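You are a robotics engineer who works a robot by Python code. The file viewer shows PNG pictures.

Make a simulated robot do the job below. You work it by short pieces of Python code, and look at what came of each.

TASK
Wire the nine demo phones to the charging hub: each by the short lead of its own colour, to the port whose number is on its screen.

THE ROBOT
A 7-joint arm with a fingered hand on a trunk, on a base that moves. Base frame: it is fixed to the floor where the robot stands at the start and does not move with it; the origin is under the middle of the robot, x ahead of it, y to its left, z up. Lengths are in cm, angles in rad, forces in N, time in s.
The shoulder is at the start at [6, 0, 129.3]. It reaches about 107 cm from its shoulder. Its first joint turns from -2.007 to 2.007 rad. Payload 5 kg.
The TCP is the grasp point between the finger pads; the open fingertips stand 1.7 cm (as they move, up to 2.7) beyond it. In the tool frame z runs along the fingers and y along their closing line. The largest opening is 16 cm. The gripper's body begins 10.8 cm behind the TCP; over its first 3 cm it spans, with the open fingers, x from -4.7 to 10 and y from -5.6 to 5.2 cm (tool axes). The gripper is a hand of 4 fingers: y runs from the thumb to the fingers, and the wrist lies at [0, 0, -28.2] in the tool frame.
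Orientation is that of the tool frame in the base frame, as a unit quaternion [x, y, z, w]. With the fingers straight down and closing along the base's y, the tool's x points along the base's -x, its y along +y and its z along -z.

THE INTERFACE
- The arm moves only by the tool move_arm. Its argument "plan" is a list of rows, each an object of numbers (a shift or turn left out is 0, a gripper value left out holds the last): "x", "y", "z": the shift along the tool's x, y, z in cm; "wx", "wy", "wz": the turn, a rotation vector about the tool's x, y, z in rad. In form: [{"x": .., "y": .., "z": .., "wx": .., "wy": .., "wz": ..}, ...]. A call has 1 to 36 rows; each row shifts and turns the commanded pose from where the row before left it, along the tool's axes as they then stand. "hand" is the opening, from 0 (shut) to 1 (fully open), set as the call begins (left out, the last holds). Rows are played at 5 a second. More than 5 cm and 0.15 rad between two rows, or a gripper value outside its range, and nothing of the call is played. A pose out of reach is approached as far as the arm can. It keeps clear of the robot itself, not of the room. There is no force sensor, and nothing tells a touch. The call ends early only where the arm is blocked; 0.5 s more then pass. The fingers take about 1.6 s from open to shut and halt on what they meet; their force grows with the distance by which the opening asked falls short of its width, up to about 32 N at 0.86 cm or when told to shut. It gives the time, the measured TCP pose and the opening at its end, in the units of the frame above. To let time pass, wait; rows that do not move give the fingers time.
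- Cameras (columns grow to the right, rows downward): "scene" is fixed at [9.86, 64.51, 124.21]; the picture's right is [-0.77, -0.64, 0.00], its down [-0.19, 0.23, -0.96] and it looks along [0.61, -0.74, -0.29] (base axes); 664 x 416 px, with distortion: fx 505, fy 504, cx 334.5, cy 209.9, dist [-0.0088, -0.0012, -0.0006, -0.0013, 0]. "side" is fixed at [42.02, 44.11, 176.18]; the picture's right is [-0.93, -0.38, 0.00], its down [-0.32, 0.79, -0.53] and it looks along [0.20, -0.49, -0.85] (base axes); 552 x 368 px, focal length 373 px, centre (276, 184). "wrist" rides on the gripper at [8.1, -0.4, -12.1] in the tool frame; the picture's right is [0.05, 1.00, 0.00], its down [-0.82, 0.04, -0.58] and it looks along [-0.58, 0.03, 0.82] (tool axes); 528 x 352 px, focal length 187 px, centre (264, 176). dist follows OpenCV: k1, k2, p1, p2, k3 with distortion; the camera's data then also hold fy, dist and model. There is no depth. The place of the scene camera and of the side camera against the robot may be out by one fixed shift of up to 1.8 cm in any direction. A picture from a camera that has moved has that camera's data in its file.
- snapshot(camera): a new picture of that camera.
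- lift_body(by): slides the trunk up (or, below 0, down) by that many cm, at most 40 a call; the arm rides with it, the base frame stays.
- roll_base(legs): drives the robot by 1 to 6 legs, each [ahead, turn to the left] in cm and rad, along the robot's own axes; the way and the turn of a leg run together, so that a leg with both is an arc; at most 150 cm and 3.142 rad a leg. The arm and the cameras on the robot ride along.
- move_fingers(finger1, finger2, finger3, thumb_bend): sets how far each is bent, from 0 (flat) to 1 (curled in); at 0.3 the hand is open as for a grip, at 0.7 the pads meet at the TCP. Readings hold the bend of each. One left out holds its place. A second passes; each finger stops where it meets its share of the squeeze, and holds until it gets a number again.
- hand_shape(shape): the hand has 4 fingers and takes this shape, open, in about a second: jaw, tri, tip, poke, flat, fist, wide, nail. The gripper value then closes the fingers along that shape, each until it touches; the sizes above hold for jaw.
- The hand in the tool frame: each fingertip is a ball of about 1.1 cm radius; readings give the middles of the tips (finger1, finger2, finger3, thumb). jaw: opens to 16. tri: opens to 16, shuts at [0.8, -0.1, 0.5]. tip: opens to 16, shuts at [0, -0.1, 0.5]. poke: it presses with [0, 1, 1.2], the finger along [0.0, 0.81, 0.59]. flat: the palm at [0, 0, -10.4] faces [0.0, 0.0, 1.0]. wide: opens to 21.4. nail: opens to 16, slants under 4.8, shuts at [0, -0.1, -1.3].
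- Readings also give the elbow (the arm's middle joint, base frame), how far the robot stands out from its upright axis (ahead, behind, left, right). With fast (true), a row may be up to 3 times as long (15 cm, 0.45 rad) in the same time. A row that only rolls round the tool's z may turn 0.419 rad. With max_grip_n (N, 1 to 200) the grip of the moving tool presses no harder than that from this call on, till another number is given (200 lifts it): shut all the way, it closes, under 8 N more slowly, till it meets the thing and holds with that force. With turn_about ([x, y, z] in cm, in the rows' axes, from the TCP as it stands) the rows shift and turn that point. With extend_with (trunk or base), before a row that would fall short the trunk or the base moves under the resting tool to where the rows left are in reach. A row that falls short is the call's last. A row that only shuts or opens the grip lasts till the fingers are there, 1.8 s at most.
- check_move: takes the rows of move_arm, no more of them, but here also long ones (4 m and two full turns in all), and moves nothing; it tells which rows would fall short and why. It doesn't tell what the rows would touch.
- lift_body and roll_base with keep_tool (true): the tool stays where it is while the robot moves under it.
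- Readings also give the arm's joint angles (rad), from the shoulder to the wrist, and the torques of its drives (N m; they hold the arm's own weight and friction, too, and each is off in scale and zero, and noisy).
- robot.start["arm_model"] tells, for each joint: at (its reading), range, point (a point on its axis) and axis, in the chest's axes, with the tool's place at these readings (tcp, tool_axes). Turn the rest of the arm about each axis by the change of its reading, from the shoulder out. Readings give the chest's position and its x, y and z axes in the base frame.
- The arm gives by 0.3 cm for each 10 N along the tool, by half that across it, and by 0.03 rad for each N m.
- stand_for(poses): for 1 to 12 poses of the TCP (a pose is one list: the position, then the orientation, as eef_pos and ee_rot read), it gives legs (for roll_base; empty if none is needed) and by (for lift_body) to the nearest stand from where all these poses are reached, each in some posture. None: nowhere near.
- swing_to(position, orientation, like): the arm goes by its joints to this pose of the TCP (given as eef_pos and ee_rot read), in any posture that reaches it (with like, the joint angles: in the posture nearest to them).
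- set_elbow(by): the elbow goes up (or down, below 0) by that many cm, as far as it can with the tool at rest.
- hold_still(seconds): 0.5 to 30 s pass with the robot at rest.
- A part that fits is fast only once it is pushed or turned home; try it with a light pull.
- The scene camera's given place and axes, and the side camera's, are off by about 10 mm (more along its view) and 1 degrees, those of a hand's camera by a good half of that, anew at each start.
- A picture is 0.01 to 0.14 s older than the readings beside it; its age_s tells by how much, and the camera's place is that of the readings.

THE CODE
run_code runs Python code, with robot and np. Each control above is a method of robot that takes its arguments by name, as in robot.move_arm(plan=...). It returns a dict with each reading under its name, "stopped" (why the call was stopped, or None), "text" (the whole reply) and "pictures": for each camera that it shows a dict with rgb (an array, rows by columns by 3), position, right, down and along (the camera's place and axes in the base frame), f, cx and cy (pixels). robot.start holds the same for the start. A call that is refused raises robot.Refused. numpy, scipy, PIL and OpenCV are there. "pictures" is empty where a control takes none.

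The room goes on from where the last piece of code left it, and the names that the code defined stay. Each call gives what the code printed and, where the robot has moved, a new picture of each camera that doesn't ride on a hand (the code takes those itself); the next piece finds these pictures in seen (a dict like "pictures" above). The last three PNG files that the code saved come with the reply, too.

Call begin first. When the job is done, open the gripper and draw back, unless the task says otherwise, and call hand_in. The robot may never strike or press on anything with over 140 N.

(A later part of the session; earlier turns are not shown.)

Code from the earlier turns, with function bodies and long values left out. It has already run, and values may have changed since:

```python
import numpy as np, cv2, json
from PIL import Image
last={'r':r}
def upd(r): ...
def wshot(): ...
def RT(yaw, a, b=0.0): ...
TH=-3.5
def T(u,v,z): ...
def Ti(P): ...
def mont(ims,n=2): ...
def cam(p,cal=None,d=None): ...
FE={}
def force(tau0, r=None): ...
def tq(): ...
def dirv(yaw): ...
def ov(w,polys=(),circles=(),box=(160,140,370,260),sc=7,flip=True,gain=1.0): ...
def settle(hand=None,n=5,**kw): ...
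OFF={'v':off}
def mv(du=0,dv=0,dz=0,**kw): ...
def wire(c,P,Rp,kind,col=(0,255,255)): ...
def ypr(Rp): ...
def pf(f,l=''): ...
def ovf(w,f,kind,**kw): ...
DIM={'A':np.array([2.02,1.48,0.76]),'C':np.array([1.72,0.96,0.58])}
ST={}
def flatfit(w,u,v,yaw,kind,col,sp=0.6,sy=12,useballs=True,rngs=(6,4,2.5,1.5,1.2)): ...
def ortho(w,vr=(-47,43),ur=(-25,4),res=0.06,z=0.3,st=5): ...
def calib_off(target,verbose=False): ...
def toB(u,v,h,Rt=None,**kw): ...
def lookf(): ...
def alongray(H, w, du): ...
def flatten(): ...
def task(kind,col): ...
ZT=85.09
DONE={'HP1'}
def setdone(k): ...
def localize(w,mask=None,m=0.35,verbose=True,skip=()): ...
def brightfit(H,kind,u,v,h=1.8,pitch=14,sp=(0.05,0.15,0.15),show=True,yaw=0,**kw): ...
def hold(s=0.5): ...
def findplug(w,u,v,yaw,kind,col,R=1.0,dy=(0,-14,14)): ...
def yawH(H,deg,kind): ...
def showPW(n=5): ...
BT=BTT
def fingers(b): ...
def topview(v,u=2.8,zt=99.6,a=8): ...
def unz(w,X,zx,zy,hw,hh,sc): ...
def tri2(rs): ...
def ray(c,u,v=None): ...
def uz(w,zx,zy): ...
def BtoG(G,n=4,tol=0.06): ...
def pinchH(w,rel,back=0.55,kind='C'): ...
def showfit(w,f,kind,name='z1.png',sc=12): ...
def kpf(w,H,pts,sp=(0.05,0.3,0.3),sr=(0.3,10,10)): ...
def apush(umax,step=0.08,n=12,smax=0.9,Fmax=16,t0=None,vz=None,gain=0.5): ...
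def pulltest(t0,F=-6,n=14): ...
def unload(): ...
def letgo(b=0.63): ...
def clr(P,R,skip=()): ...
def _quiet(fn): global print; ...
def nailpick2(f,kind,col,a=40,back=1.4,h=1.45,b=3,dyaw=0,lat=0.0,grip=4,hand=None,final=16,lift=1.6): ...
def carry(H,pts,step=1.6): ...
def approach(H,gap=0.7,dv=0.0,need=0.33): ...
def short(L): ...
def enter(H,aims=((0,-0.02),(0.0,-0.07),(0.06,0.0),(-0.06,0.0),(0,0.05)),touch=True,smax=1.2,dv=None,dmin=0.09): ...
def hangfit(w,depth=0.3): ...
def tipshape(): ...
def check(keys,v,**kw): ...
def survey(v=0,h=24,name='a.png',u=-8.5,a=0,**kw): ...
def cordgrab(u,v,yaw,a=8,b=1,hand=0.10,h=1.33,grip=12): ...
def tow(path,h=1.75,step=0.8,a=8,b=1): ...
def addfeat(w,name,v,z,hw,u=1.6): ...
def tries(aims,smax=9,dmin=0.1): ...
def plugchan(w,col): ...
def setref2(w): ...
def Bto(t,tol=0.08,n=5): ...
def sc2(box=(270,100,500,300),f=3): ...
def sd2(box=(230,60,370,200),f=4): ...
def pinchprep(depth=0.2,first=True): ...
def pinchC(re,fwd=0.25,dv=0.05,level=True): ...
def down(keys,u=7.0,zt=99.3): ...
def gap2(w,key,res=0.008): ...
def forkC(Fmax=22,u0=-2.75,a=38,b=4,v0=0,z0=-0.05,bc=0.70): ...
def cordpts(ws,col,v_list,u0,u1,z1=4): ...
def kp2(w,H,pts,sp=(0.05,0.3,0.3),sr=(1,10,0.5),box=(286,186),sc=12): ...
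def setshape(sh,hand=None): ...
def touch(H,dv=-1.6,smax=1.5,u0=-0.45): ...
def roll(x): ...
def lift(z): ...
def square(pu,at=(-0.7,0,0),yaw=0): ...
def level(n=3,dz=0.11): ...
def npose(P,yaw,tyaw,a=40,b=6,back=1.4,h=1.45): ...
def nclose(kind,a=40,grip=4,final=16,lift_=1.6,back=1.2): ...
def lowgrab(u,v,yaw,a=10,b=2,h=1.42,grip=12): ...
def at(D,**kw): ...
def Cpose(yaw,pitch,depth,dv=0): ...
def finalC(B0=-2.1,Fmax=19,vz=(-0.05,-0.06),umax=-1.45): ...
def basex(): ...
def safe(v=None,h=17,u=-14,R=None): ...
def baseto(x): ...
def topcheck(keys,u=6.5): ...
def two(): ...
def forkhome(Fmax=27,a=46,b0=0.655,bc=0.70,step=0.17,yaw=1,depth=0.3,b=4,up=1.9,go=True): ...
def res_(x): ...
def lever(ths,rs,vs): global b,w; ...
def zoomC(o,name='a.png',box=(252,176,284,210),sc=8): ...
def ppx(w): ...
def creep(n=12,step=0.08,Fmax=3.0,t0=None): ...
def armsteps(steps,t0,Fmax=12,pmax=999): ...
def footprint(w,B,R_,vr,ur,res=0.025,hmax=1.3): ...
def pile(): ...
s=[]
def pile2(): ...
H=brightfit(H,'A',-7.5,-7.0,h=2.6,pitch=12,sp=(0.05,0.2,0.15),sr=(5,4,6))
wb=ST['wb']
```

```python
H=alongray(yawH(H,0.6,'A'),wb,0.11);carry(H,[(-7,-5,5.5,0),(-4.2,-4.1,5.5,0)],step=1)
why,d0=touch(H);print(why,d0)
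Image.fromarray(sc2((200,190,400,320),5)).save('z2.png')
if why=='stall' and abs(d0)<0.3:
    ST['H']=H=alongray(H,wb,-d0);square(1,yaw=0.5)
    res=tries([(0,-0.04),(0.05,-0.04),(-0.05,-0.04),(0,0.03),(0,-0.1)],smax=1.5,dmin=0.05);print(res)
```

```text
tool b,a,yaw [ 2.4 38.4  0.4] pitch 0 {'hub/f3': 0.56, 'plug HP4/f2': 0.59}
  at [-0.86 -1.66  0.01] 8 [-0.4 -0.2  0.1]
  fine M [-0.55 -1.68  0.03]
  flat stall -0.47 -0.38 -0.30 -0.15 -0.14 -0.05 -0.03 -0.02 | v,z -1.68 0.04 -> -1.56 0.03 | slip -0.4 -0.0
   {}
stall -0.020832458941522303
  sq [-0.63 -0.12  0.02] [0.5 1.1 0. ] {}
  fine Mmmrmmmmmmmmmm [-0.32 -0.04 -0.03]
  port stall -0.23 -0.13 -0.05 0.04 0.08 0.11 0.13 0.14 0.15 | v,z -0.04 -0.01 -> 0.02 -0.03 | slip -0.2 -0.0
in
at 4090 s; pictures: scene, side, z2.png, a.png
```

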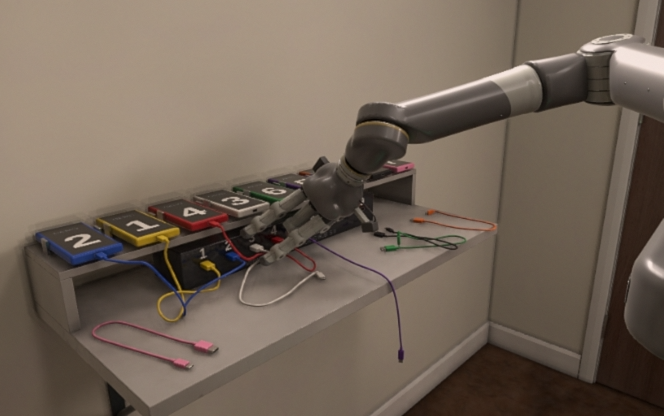

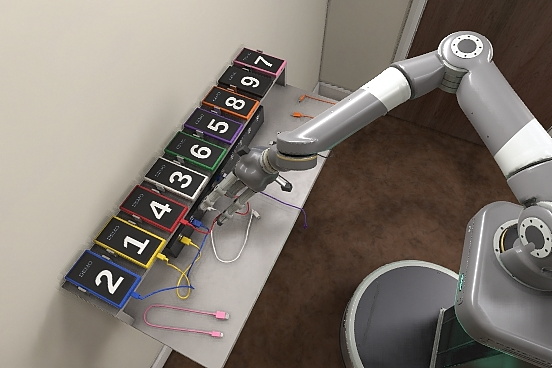

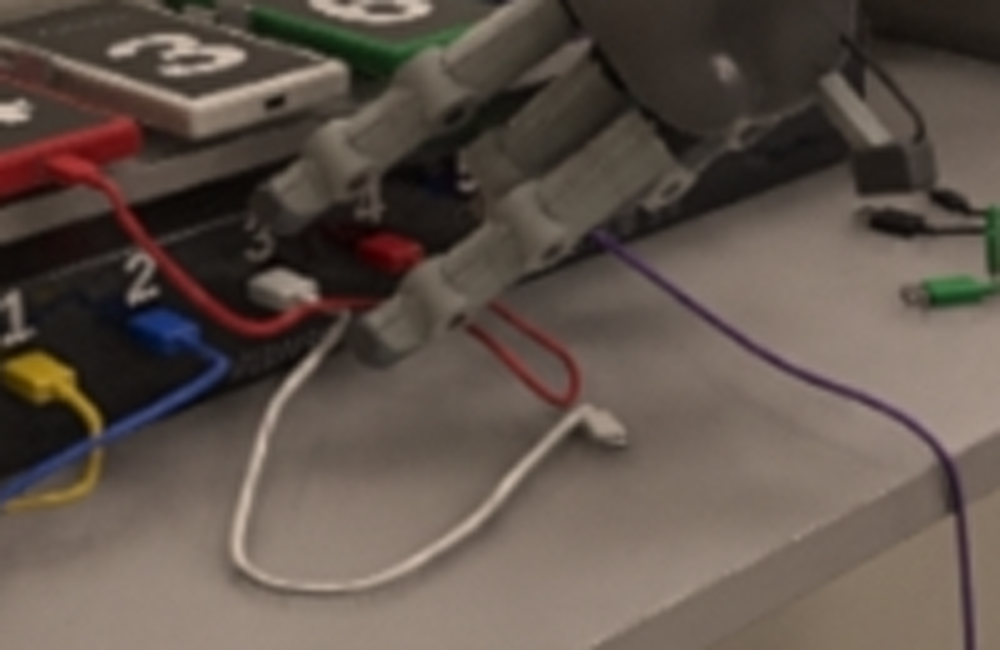

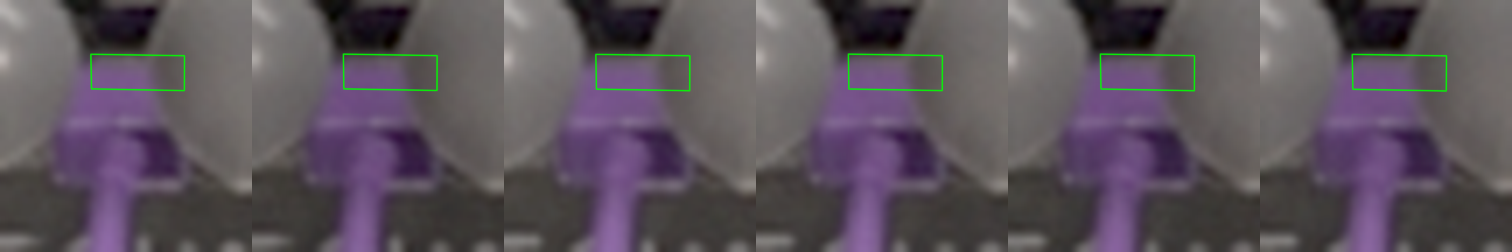

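```python
level(n=2)
unload();lookf();setref2(ST['w']);z0=ST['e'][2];print(ST['e'])
why,L=apush(0.55,Fmax=10,vz=(0,z0),smax=1.3);showPW(6)
```

```text
[ 0.14  0.01 -0.02] [-0.5 -0.  -0. ] [-0.4 -0.  -0.5]
   [0.14 0.01 0.05] [-1.1 -0.  -0.1] [-2.2  0.2  0.7]
   stall [0.16 0.00 0.13|-0.8 -0.0] [0.16 0.01 0.17|-1.0 0.0] [0.18 0.01 0.16|-0.9 -0.0]
[ 0.18 -0.01  0.13]
   slip [0.18 -0.00 0.12|-0.0 -0.0|3 1 -0] [0.18 0.02 0.12|0.0 0.0|1 1 1] [0.18 0.02 0.12|0.0 0.0|5 2 -0] [0.25 0.02 0.13|-0.1 0.0|7 1 0] [0.26 0.02 0.13|-0.1 0.0|7 1 0] [0.28 0.01 0.14|-0.2 -0.0|8 1 -1] [0.33 0.01 0.14|-0.4 -0.0|8 1 -0] [0.51 0.03 0.17|-1.2 -0.8|6 1 -0] [0.64 0.03 0.17|-1.9 -1.6|5 0 0]
at 4098 s; pictures: scene, side, a.png
```

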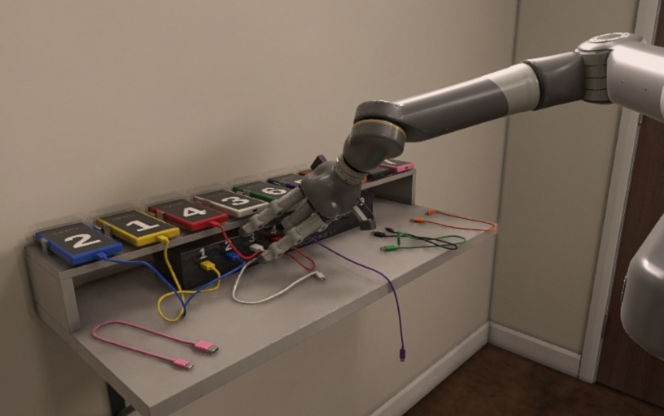

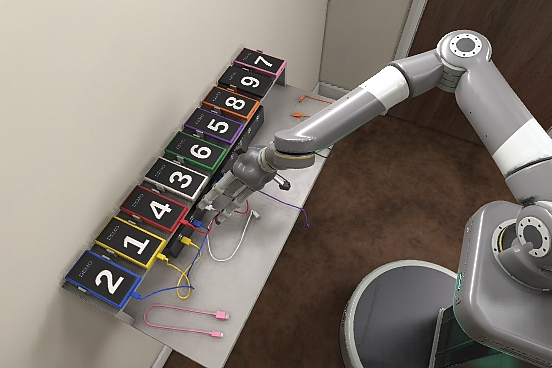

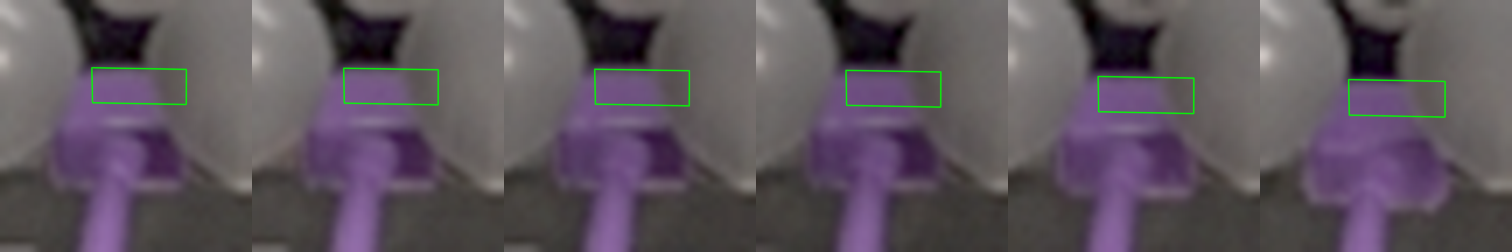

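```python
unload();settle(0.10);w=wshot();flatten()
mv(-1.5,0,0.9,check=False,step=0.6);mv(-2,0,1.0,step=1.2);baseto(0)
hold();w2=calib_off(None);localize(w2,skip=ST['skip'],verbose=False);P,Rq,re=hangfit(w2,0.33);c=cam(w2)
Image.fromarray(sc2((200,190,400,320),5)).save('z2.png')
Image.fromarray(mont([ov(w,box=(234,130,294,200),sc=7,gain=1.5),ov(w2,box=(234,130,294,200),sc=7,gain=1.5),ov(w2,wire(c,P,Rq,'A'),box=(234,130,294,200),sc=7,gain=1.5)],3)).save('z1.png')
```

```text
idle [2.98, 12.73, -1.75] [-2.96, 12.62, -1.59]
  hang yaw 0 pitch 1 rear [-2.73  0.   -0.05] score 0.124
at 4106 s; pictures: scene, side, z2.png, z1.png
```

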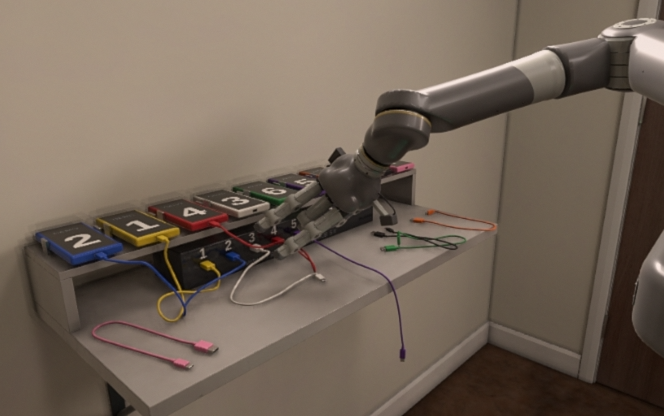

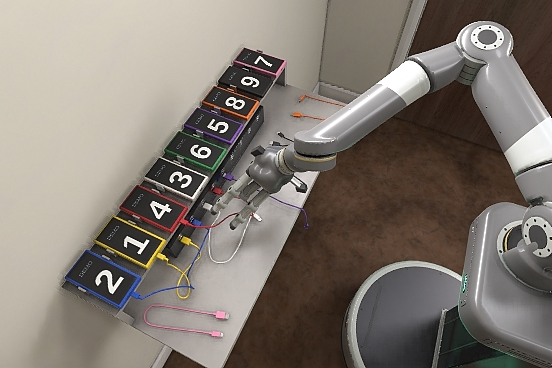

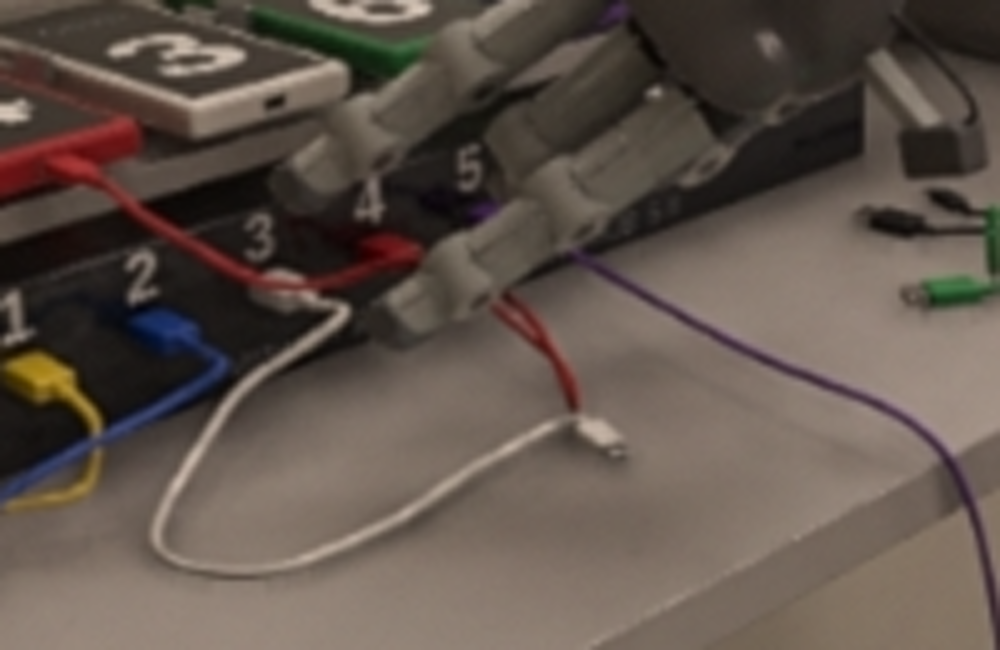

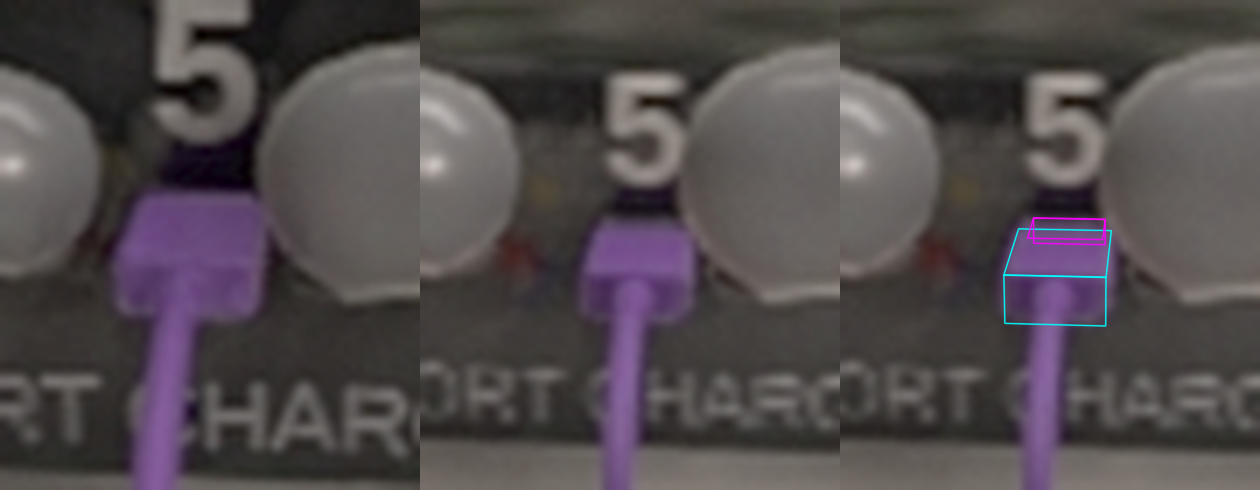

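```python
why,L=forkhome(a=48,depth=0.4,Fmax=25)
s=[sc2((200,190,400,320),3)]
mv(-1,-5,1,step=1);s.append(sc2((200,190,400,320),3));mv(-2,-4,2,step=1);s.append(sc2((200,190,400,320),3));s.append(sd2((160,150,360,280),3))
Image.fromarray(mont(s,2)).save('z2.png')
```

```text
hang yaw 1 pitch 2 rear [-2.66 -0.05 -0.11] score 0.114
   force [-3.87 0.03 -0.09|1 -1 -1|2.55] [-3.71 0.07 -0.09|1 -0 0|2.58] [-3.71 0.03 0.04|3 -1 3|2.38] [-3.61 0.12 -0.05|8 1 1|2.40] [-3.56 0.05 -0.01|10 -0 1|2.35] [-3.50 0.02 -0.01|14 -2 1|2.32] [-3.25 -0.03 0.00|11 1 0|2.32] [-3.08 0.00 -0.06|12 -0 1|2.32] [-3.13 0.00 0.04|13 1 2|2.45] [-3.04 -0.02 0.02|16 -0 1|2.54] [-2.96 0.06 -0.07|21 3 1|2.37] [-2.96 0.07 -0.13|25 2 1|2.37] [-3.01 -0.12 0.02|26 1 2|2.49]
at 4131 s; pictures: scene, side, a.png, z2.png
```

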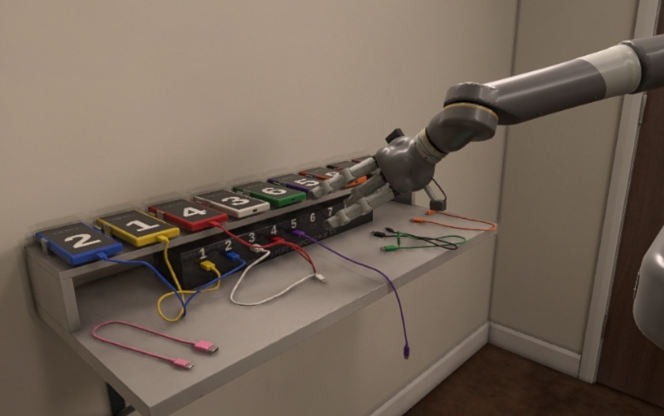

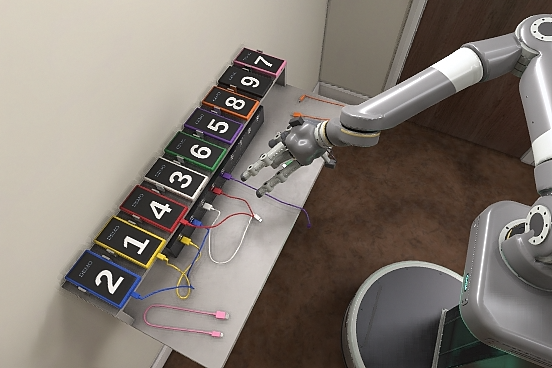

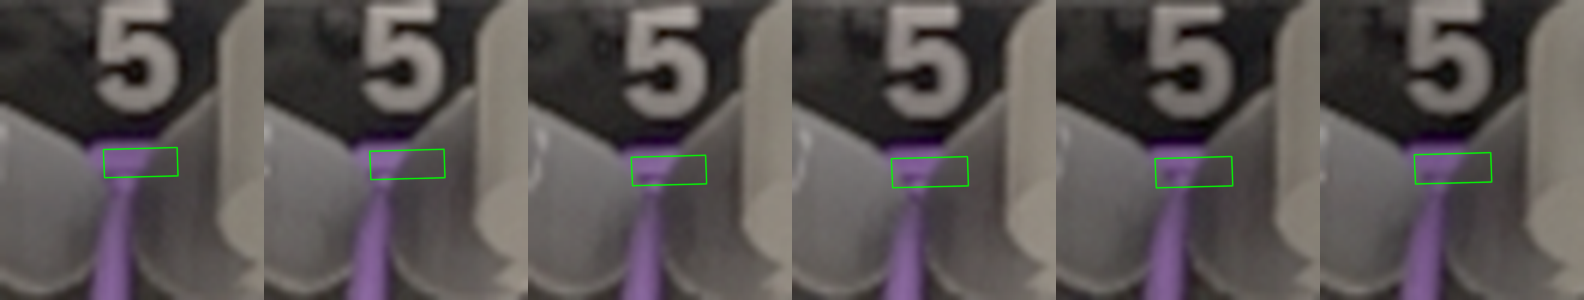

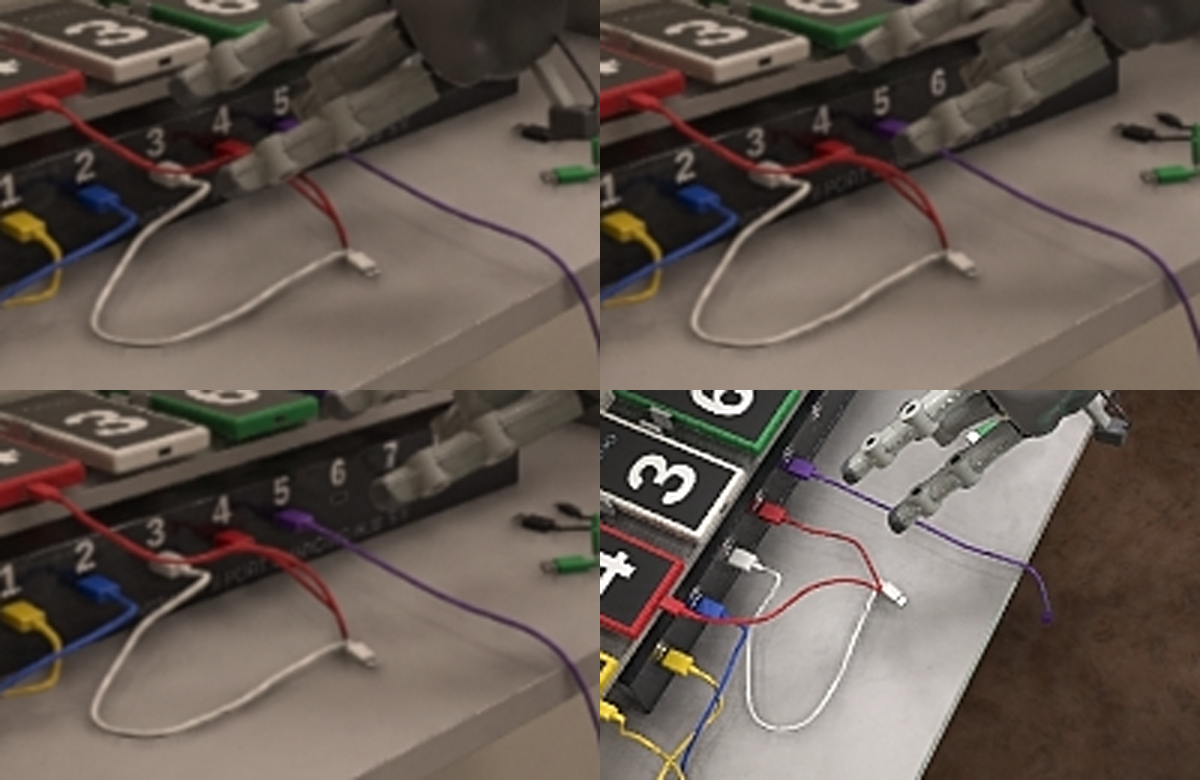

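```python
setdone('HP5');safe(h=17,u=-12);safe(h=17,u=-12,R=RT(TH,6))
def hubcheck(keys):
    o=[]
    for k in keys:
        v=Ti(FE[k]['X'])[1];w,n=topview(v+0.3,u=2.0,zt=100.0,a=6);o.append(gap2(w,k))
    Image.fromarray(np.hstack(o)).save('z1.png')
hubcheck(['HP5','HP4','HP3'])
safe(v=5,h=18,u=-11,R=RT(TH,0));upd(robot.move_arm(plan=[{}],max_grip_n=32));setshape('nail',0.085);flatten()
toB(-10,6,13,RT(TH,0),pad=2);w=wshot();localize(w,verbose=False,skip=DONE)
Image.fromarray(ortho(w,vr=(-8,24),ur=(-22,0),res=0.03,st=2)).save('a.png')
Image.fromarray(sc2((220,215,380,325),6)).save('z2.png')
```

```text
idle [2.97, 12.54, -1.54] [-3.0, 12.72, -1.73]
at 4154 s; pictures: scene, side, z1.png, a.png, z2.png
```

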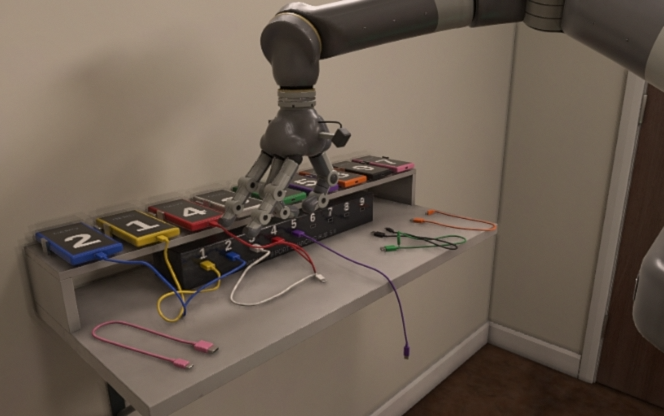

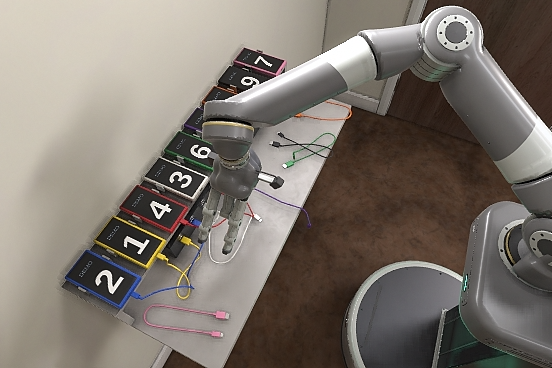

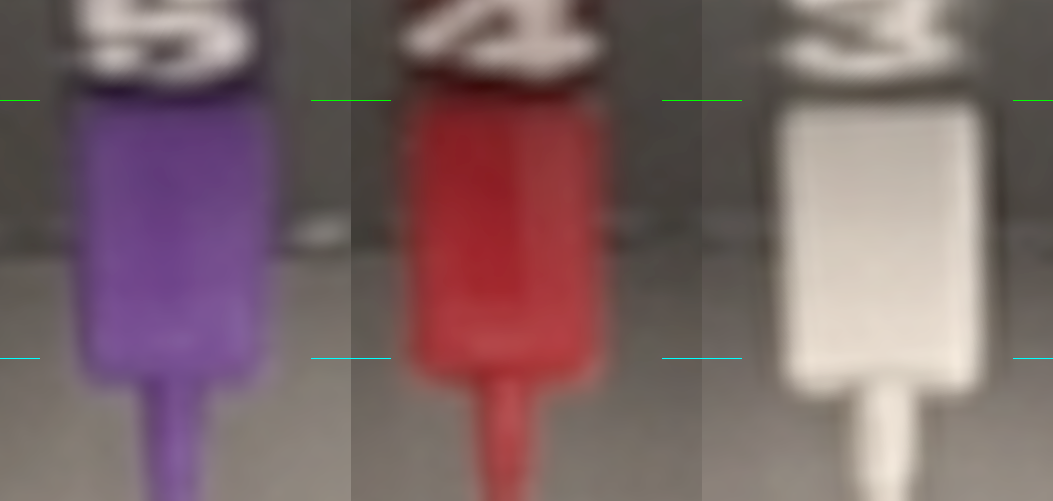

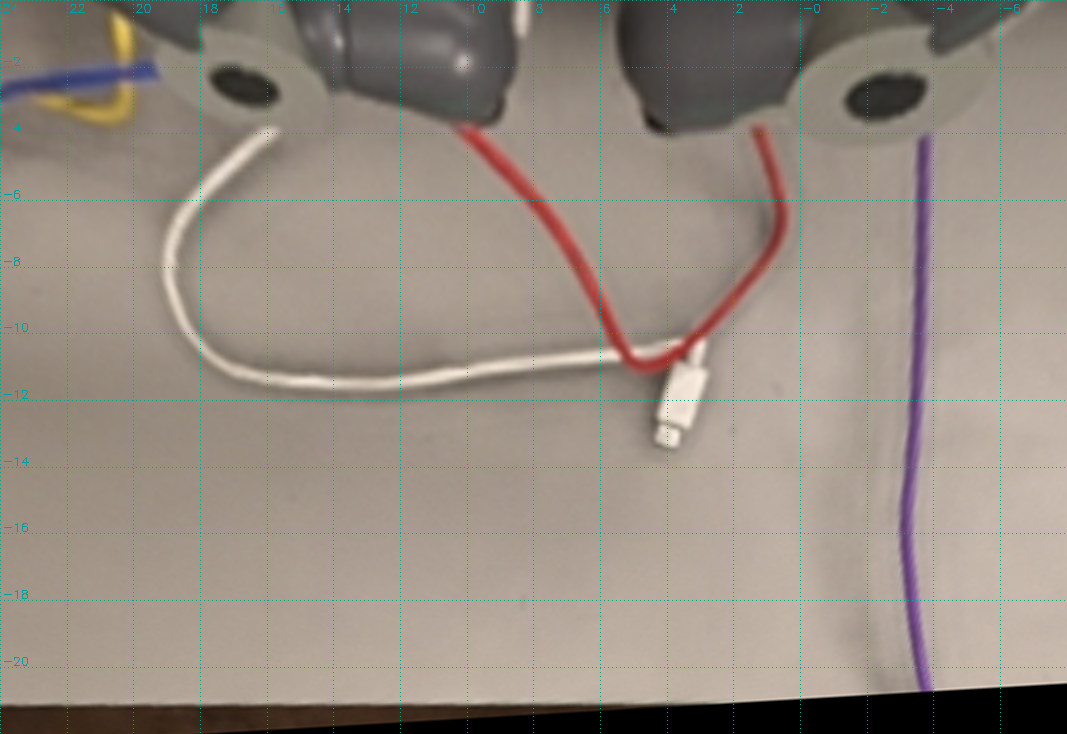

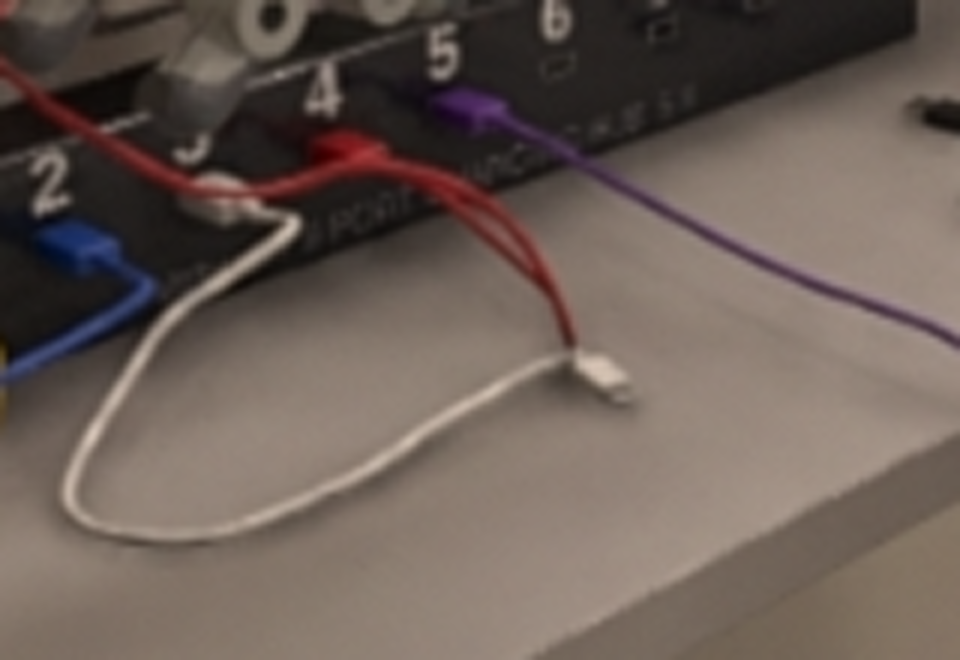

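```python
task('C','white')
toB(-15,3,18,RT(TH-95,5,2),step=3,rstep=0.14);toB(-15,3.8,16,RT(TH-195,12,2),step=3,rstep=0.14)
toB(-15,4.2,5.0,step=1.5,pad=1);hold();w=calib_off(None);print(w.get('ob'),OFF['v'])
f=findplug(w,-11.9,3.6,-195,'C','white',R=1.0);pf(f,'hover');Image.fromarray(ovf(w,f,'C',gain=1.0,sc=8)).save('z2.png')
yaw=ypr(f[1])[0];R_=RT(TH+yaw,15,2);B=f[0]-0.45*dirv(yaw);B[2]=ZT+1.33;print(clr(B-R_.apply(BT),R_))
Image.fromarray(footprint(w,B,R_,(-11,12),(-18,-5))).save('a.png');Image.fromarray(sc2((240,200,400,320),6)).save('z1.png')
```

```text
None [-0.09  0.31  0.03]
hover [-12.08   3.63  85.38] [160.68   0.    -0.  ] rms 0.49 n 44 dx [-0.01 -0.01  0.   -0.   -0.    1.14]
{'table/thumb': 0.11, 'shelf/cam': 0.19, 'phones/cam': -0.16}
at 4163 s; pictures: scene, side, z2.png, a.png, z1.png
```

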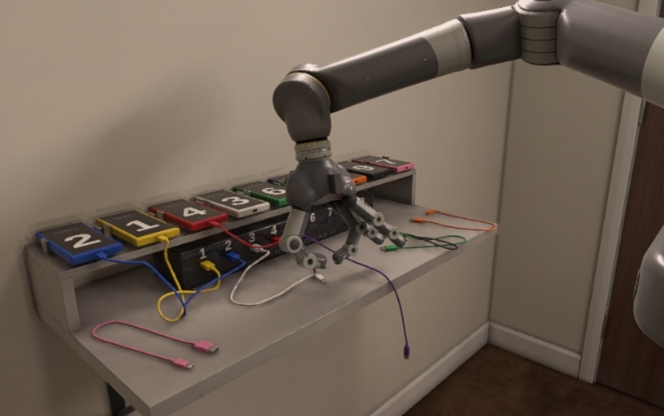

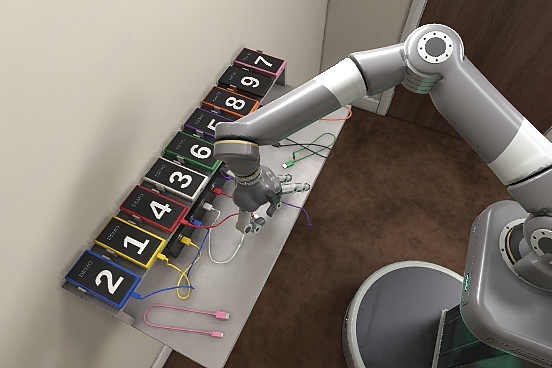

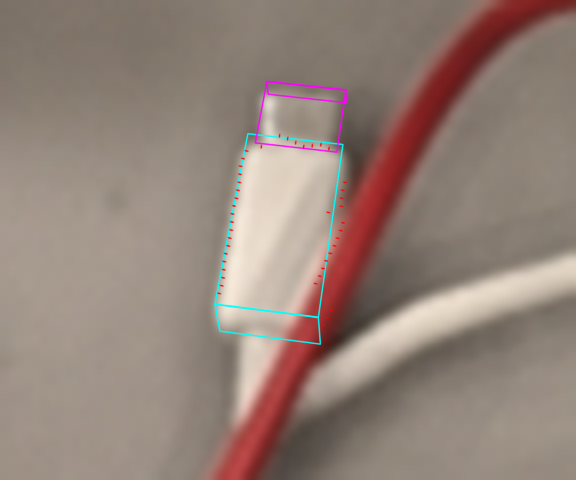

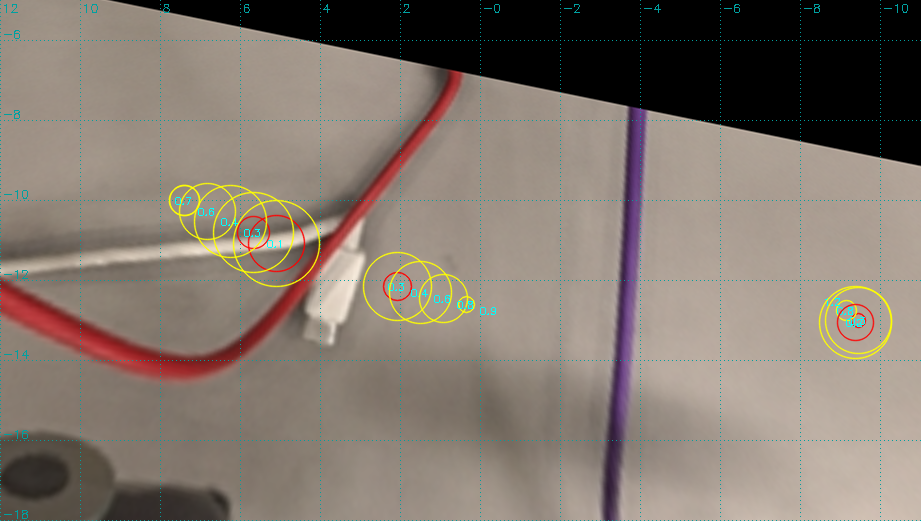

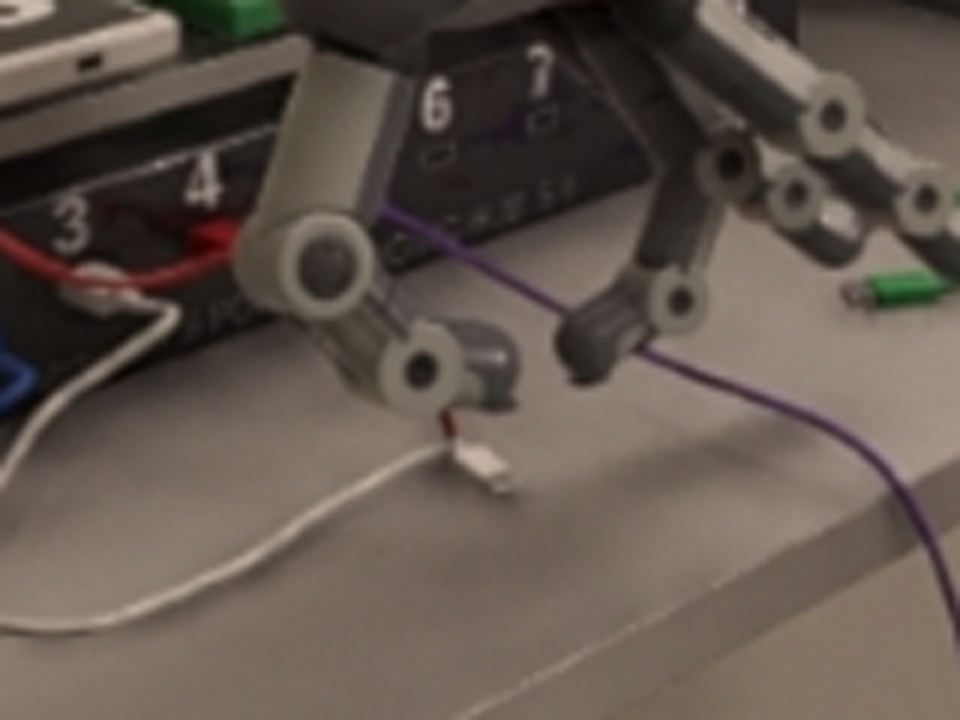

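```python
toB(-16,4,16,step=2.5);toB(-16,3,18,RT(TH-100,8,3),step=3,rstep=0.14);toB(-16,4.5,14,RT(TH-17,10,4),step=3,rstep=0.14)
settle(0.08,max_grip_n=32);flatten();toB(-15.5,4.6,2.6,step=1.5,pad=1);hold();w=calib_off(None);print(w.get('ob'),OFF['v'])
f=findplug(w,-11.9,3.6,-197,'C','white',R=0.8);pf(f,'hover');Image.fromarray(ovf(w,f,'C',gain=1.0,sc=8)).save('z2.png')
Image.fromarray(ov(w,box=(170,90,370,240),sc=4,gain=1.2)).save('a.png')
```

```text
idle [3.02, 12.46, -1.43] [-3.02, 12.67, -1.73]
['H3', 'H4', 'H5', 'H6', 'HP6'] [-0.08 -0.12 -0.02]
hover [-11.87   3.55  85.38] [160.68  -0.     0.  ] rms 0.35 n 21 dx [-0.02 -0.    0.    0.    0.   -0.05]
at 4175 s; pictures: scene, side, z2.png, a.png
```

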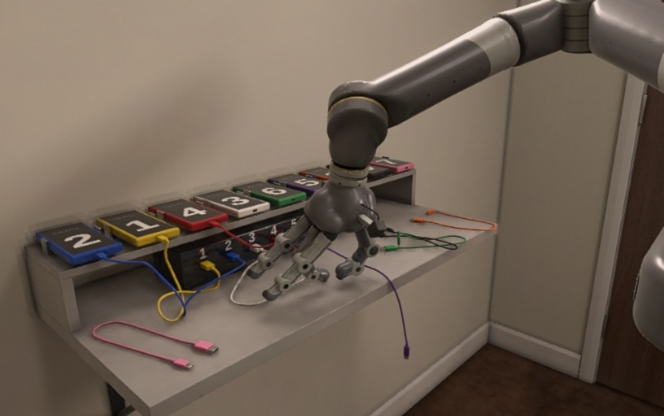

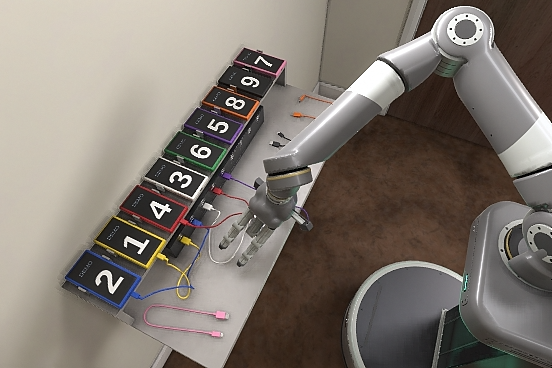

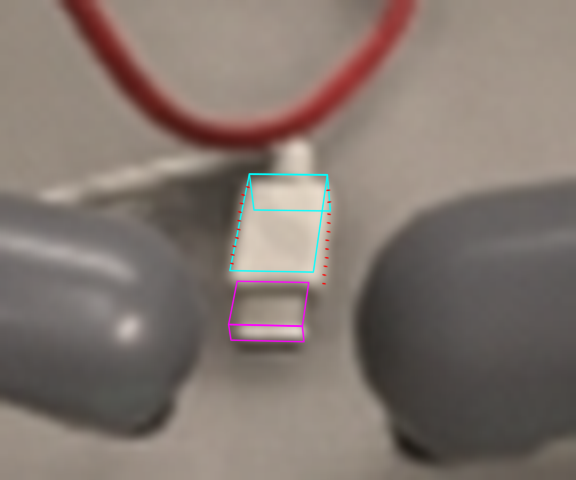

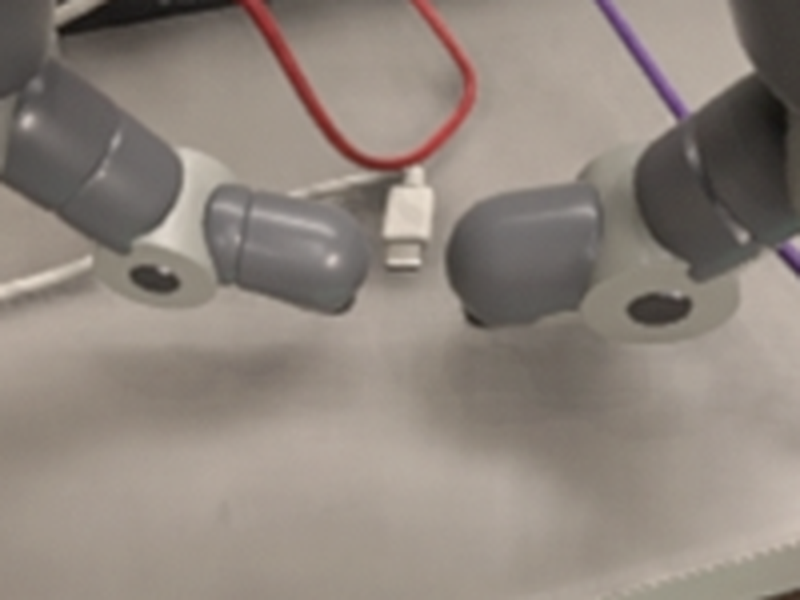

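```python
R_=RT(TH-19,10,3);toB(-14.8,4.55,1.7,R_,step=0.8,pad=1);toB(-12.5,3.75,1.6,step=0.5,pad=1);calib_off(None);t0=tq()
for hh in (1.45,1.35,1.27):
    toB(-12.4,3.72,hh,step=0.3,check=False,pad=1);F=force(t0)
    if F[2]<-3: break
w1=wshot();settle(0.0,max_grip_n=5,n=8);r=settle(0.0,max_grip_n=12);flatten();w2=wshot();t=r['fingertips'];print(hh,F.round(1),'gap %.2f'%(t[1][1]-t[3][1]-1.6))
toB(-14,4.3,1.7,step=0.5,pad=1);w3=wshot()
Image.fromarray(mont([ov(x,box=(224,115,304,200),sc=5,gain=1.1) for x in (w1,w2,w3)],3)).save('a.png')
```

```text
idle [3.0, 12.45, -1.55] [-3.0, 12.66, -1.6]
1.27 [-0.  -0.1  0.3] gap 1.04
at 4188 s; pictures: scene, side, a.png
```

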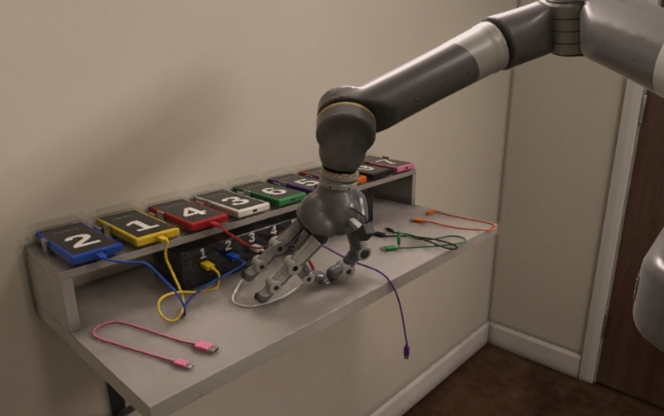

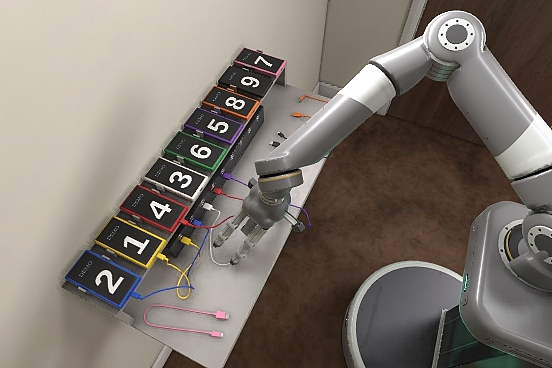

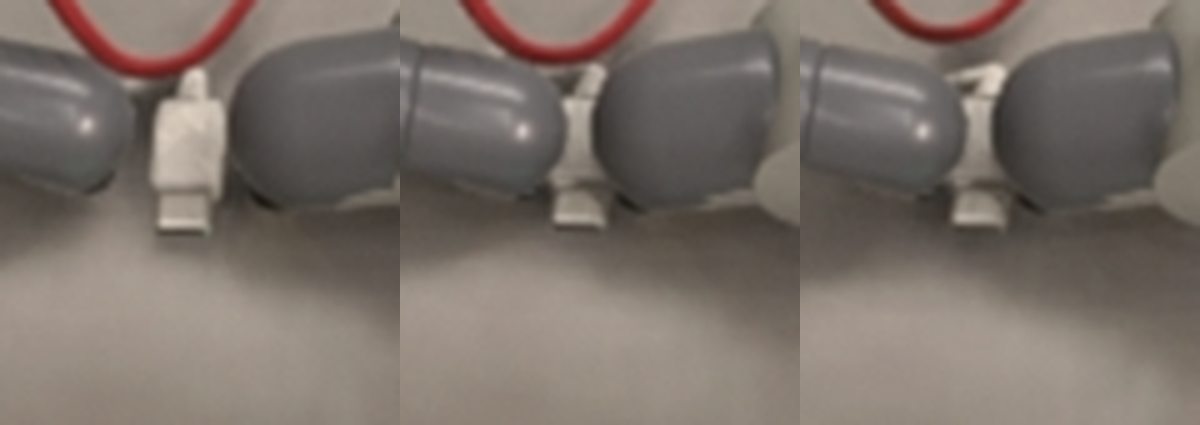

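```python
toB(-17.8,5.5,1.7,RT(TH+20,10,3),step=0.7,rstep=0.07,pad=1);calib_off(None);toB(-17.8,5.5,1.32,step=0.3,pad=1,check=False)
settle(0.06,max_grip_n=8);settle(0.085,max_grip_n=14);flatten();o=[wshot()];toB(-18,5.5,5,step=1,pad=1);hold();w=calib_off(None);o.append(w)
f=findplug(w,-17.4,5.6,200,'C','white',R=1.5,dy=(0,-25,25));pf(f,'hover');Image.fromarray(ovf(w,f,'C',gain=1.0,sc=8)).save('z2.png')
Image.fromarray(mont([ov(x,box=(190,90,350,240),sc=3,gain=1.1) for x in o],2)).save('a.png')
```

```text
idle [3.01, 12.66, -1.72] [-3.03, 12.74, -1.66]
hover [-17.52   5.65  85.38] [-160.73   -0.      0.  ] rms 0.3 n 25 dx [0.21 0.01 0.   0.   0.   0.4 ]
at 4199 s; pictures: scene, side, z2.png, a.png
```

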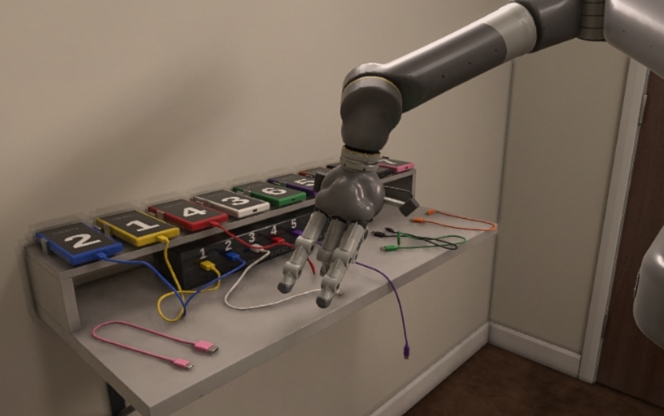

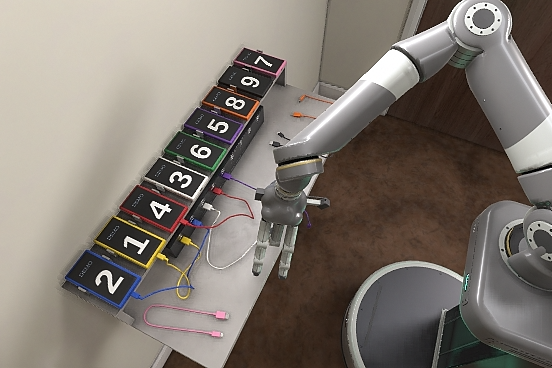

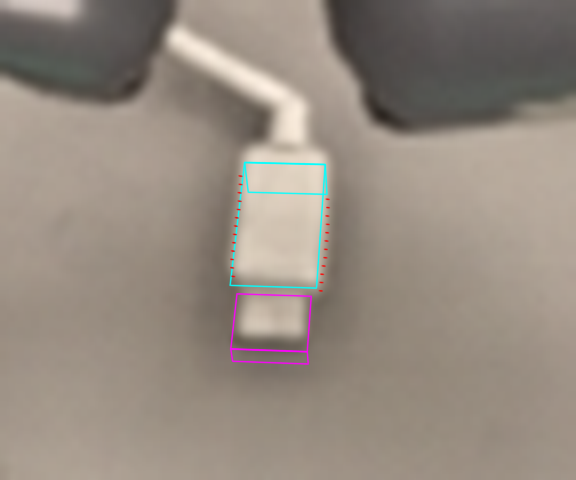

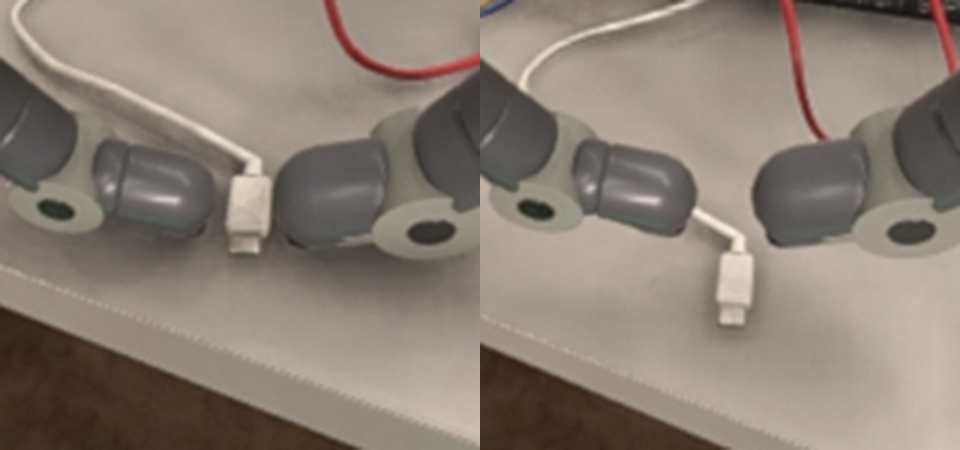

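```python
def uppick(u,v,yaw,kind,col,a=14,b=2,back=0.6,hand=0.085,h=1.33,R=0.9,close=True,grip=14):
    R_=RT(TH+yaw,a,b);q=T(u,v,0)-(back+1.2)*dirv(yaw);toB(*Ti(q)[:2],4.2,R_,step=1.5,pad=1);hold();w=calib_off(None)
    f=findplug(w,u,v,yaw,kind,col,R=R);pf(f,'hover');ims=[ovf(w,f,kind,gain=1.1,sc=6)];y=ypr(f[1])[0];yaw=y+360*round((yaw-y)/360);R_=RT(TH+yaw,a,b)
    q=Ti(f[0]-back*dirv(yaw));toB(q[0],q[1],2.0,R_,step=0.8,pad=1);hold();w=calib_off(None)
    try:
        g=flatfit(w,*Ti(f[0])[:2],yaw,kind,'any',sp=0.2,sy=3,rngs=(2.5,1.5,1.2));pf(g,'near');ims.append(ovf(w,g,kind,gain=1.1,sc=6))
        if g[2]['n']>18 and np.linalg.norm(g[0]-f[0])<0.45: f=g
    except Exception as e_: print(e_)
    q=Ti(f[0]-back*dirv(yaw));t0=tq()
    for hh in (h+0.25,h+0.1,h,h-0.1,h-0.2):
        toB(q[0],q[1],hh,step=0.3,check=False,pad=1);F=force(t0)
        if F[2]<-3: break
    print('  h',round(hh,2),F.round(1));w1=wshot();ST['pick']=(f,w1);Image.fromarray(np.hstack(ims)).save('z2.png')
    if not close: Image.fromarray(ov(w1,box=(234,130,294,200),sc=8,gain=1.1)).save('a.png');return f
    settle(0.0,max_grip_n=5,n=8);w2=wshot();mv(0,0,1.2,step=0.6,pad=1,check=False);settle(0.0,max_grip_n=8);r=settle(0.0,max_grip_n=grip);flatten();w3=wshot();t=np.array(last['r']['fingertips']);print('  gap %.2f'%(t[1][1]-t[3][1]-1.6))
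    Image.fromarray(mont([ov(x,box=(240,135,290,200),sc=7,gain=1.1) for x in (w1,w2,w3)],3)).save('a.png')
    Rh=RT(0,a).inv();Ph=BT+Rh.apply([back,0,-(h-DIM[kind][2]/2)]);Ph[1]=(t[1][1]-0.65+t[3][1]+0.85)/2
    return Ph,Rh
toB(-18,5.5,15,step=2.5);toB(-17,5,17,RT(TH-70,10,2),step=3,rstep=0.14);toB(-16.5,6,15,RT(TH-161,14,2),step=3,rstep=0.14)
H=uppick(-17.3,5.7,-161,'C','white')
Image.fromarray(sc2((240,200,420,320),5)).save('z1.png')
```

```text
hover [-17.73   5.88  85.38] [-166.04    0.     -0.  ] rms 0.52 n 32 dx [ 0.    0.    0.   -0.   -0.   -0.11]
near [-17.64   5.92  85.38] [-164.84   -0.     -0.  ] rms 0.64 n 39 dx [-0.11 -0.02  0.   -0.    0.    1.2 ]
  h 1.13 [-1.1 -0.1 -1.6]
  idle [3.07, 12.49, -1.52] [-3.07, 12.4, -1.4]
  gap 1.11
at 4223 s; pictures: scene, side, z2.png, a.png, z1.png
```

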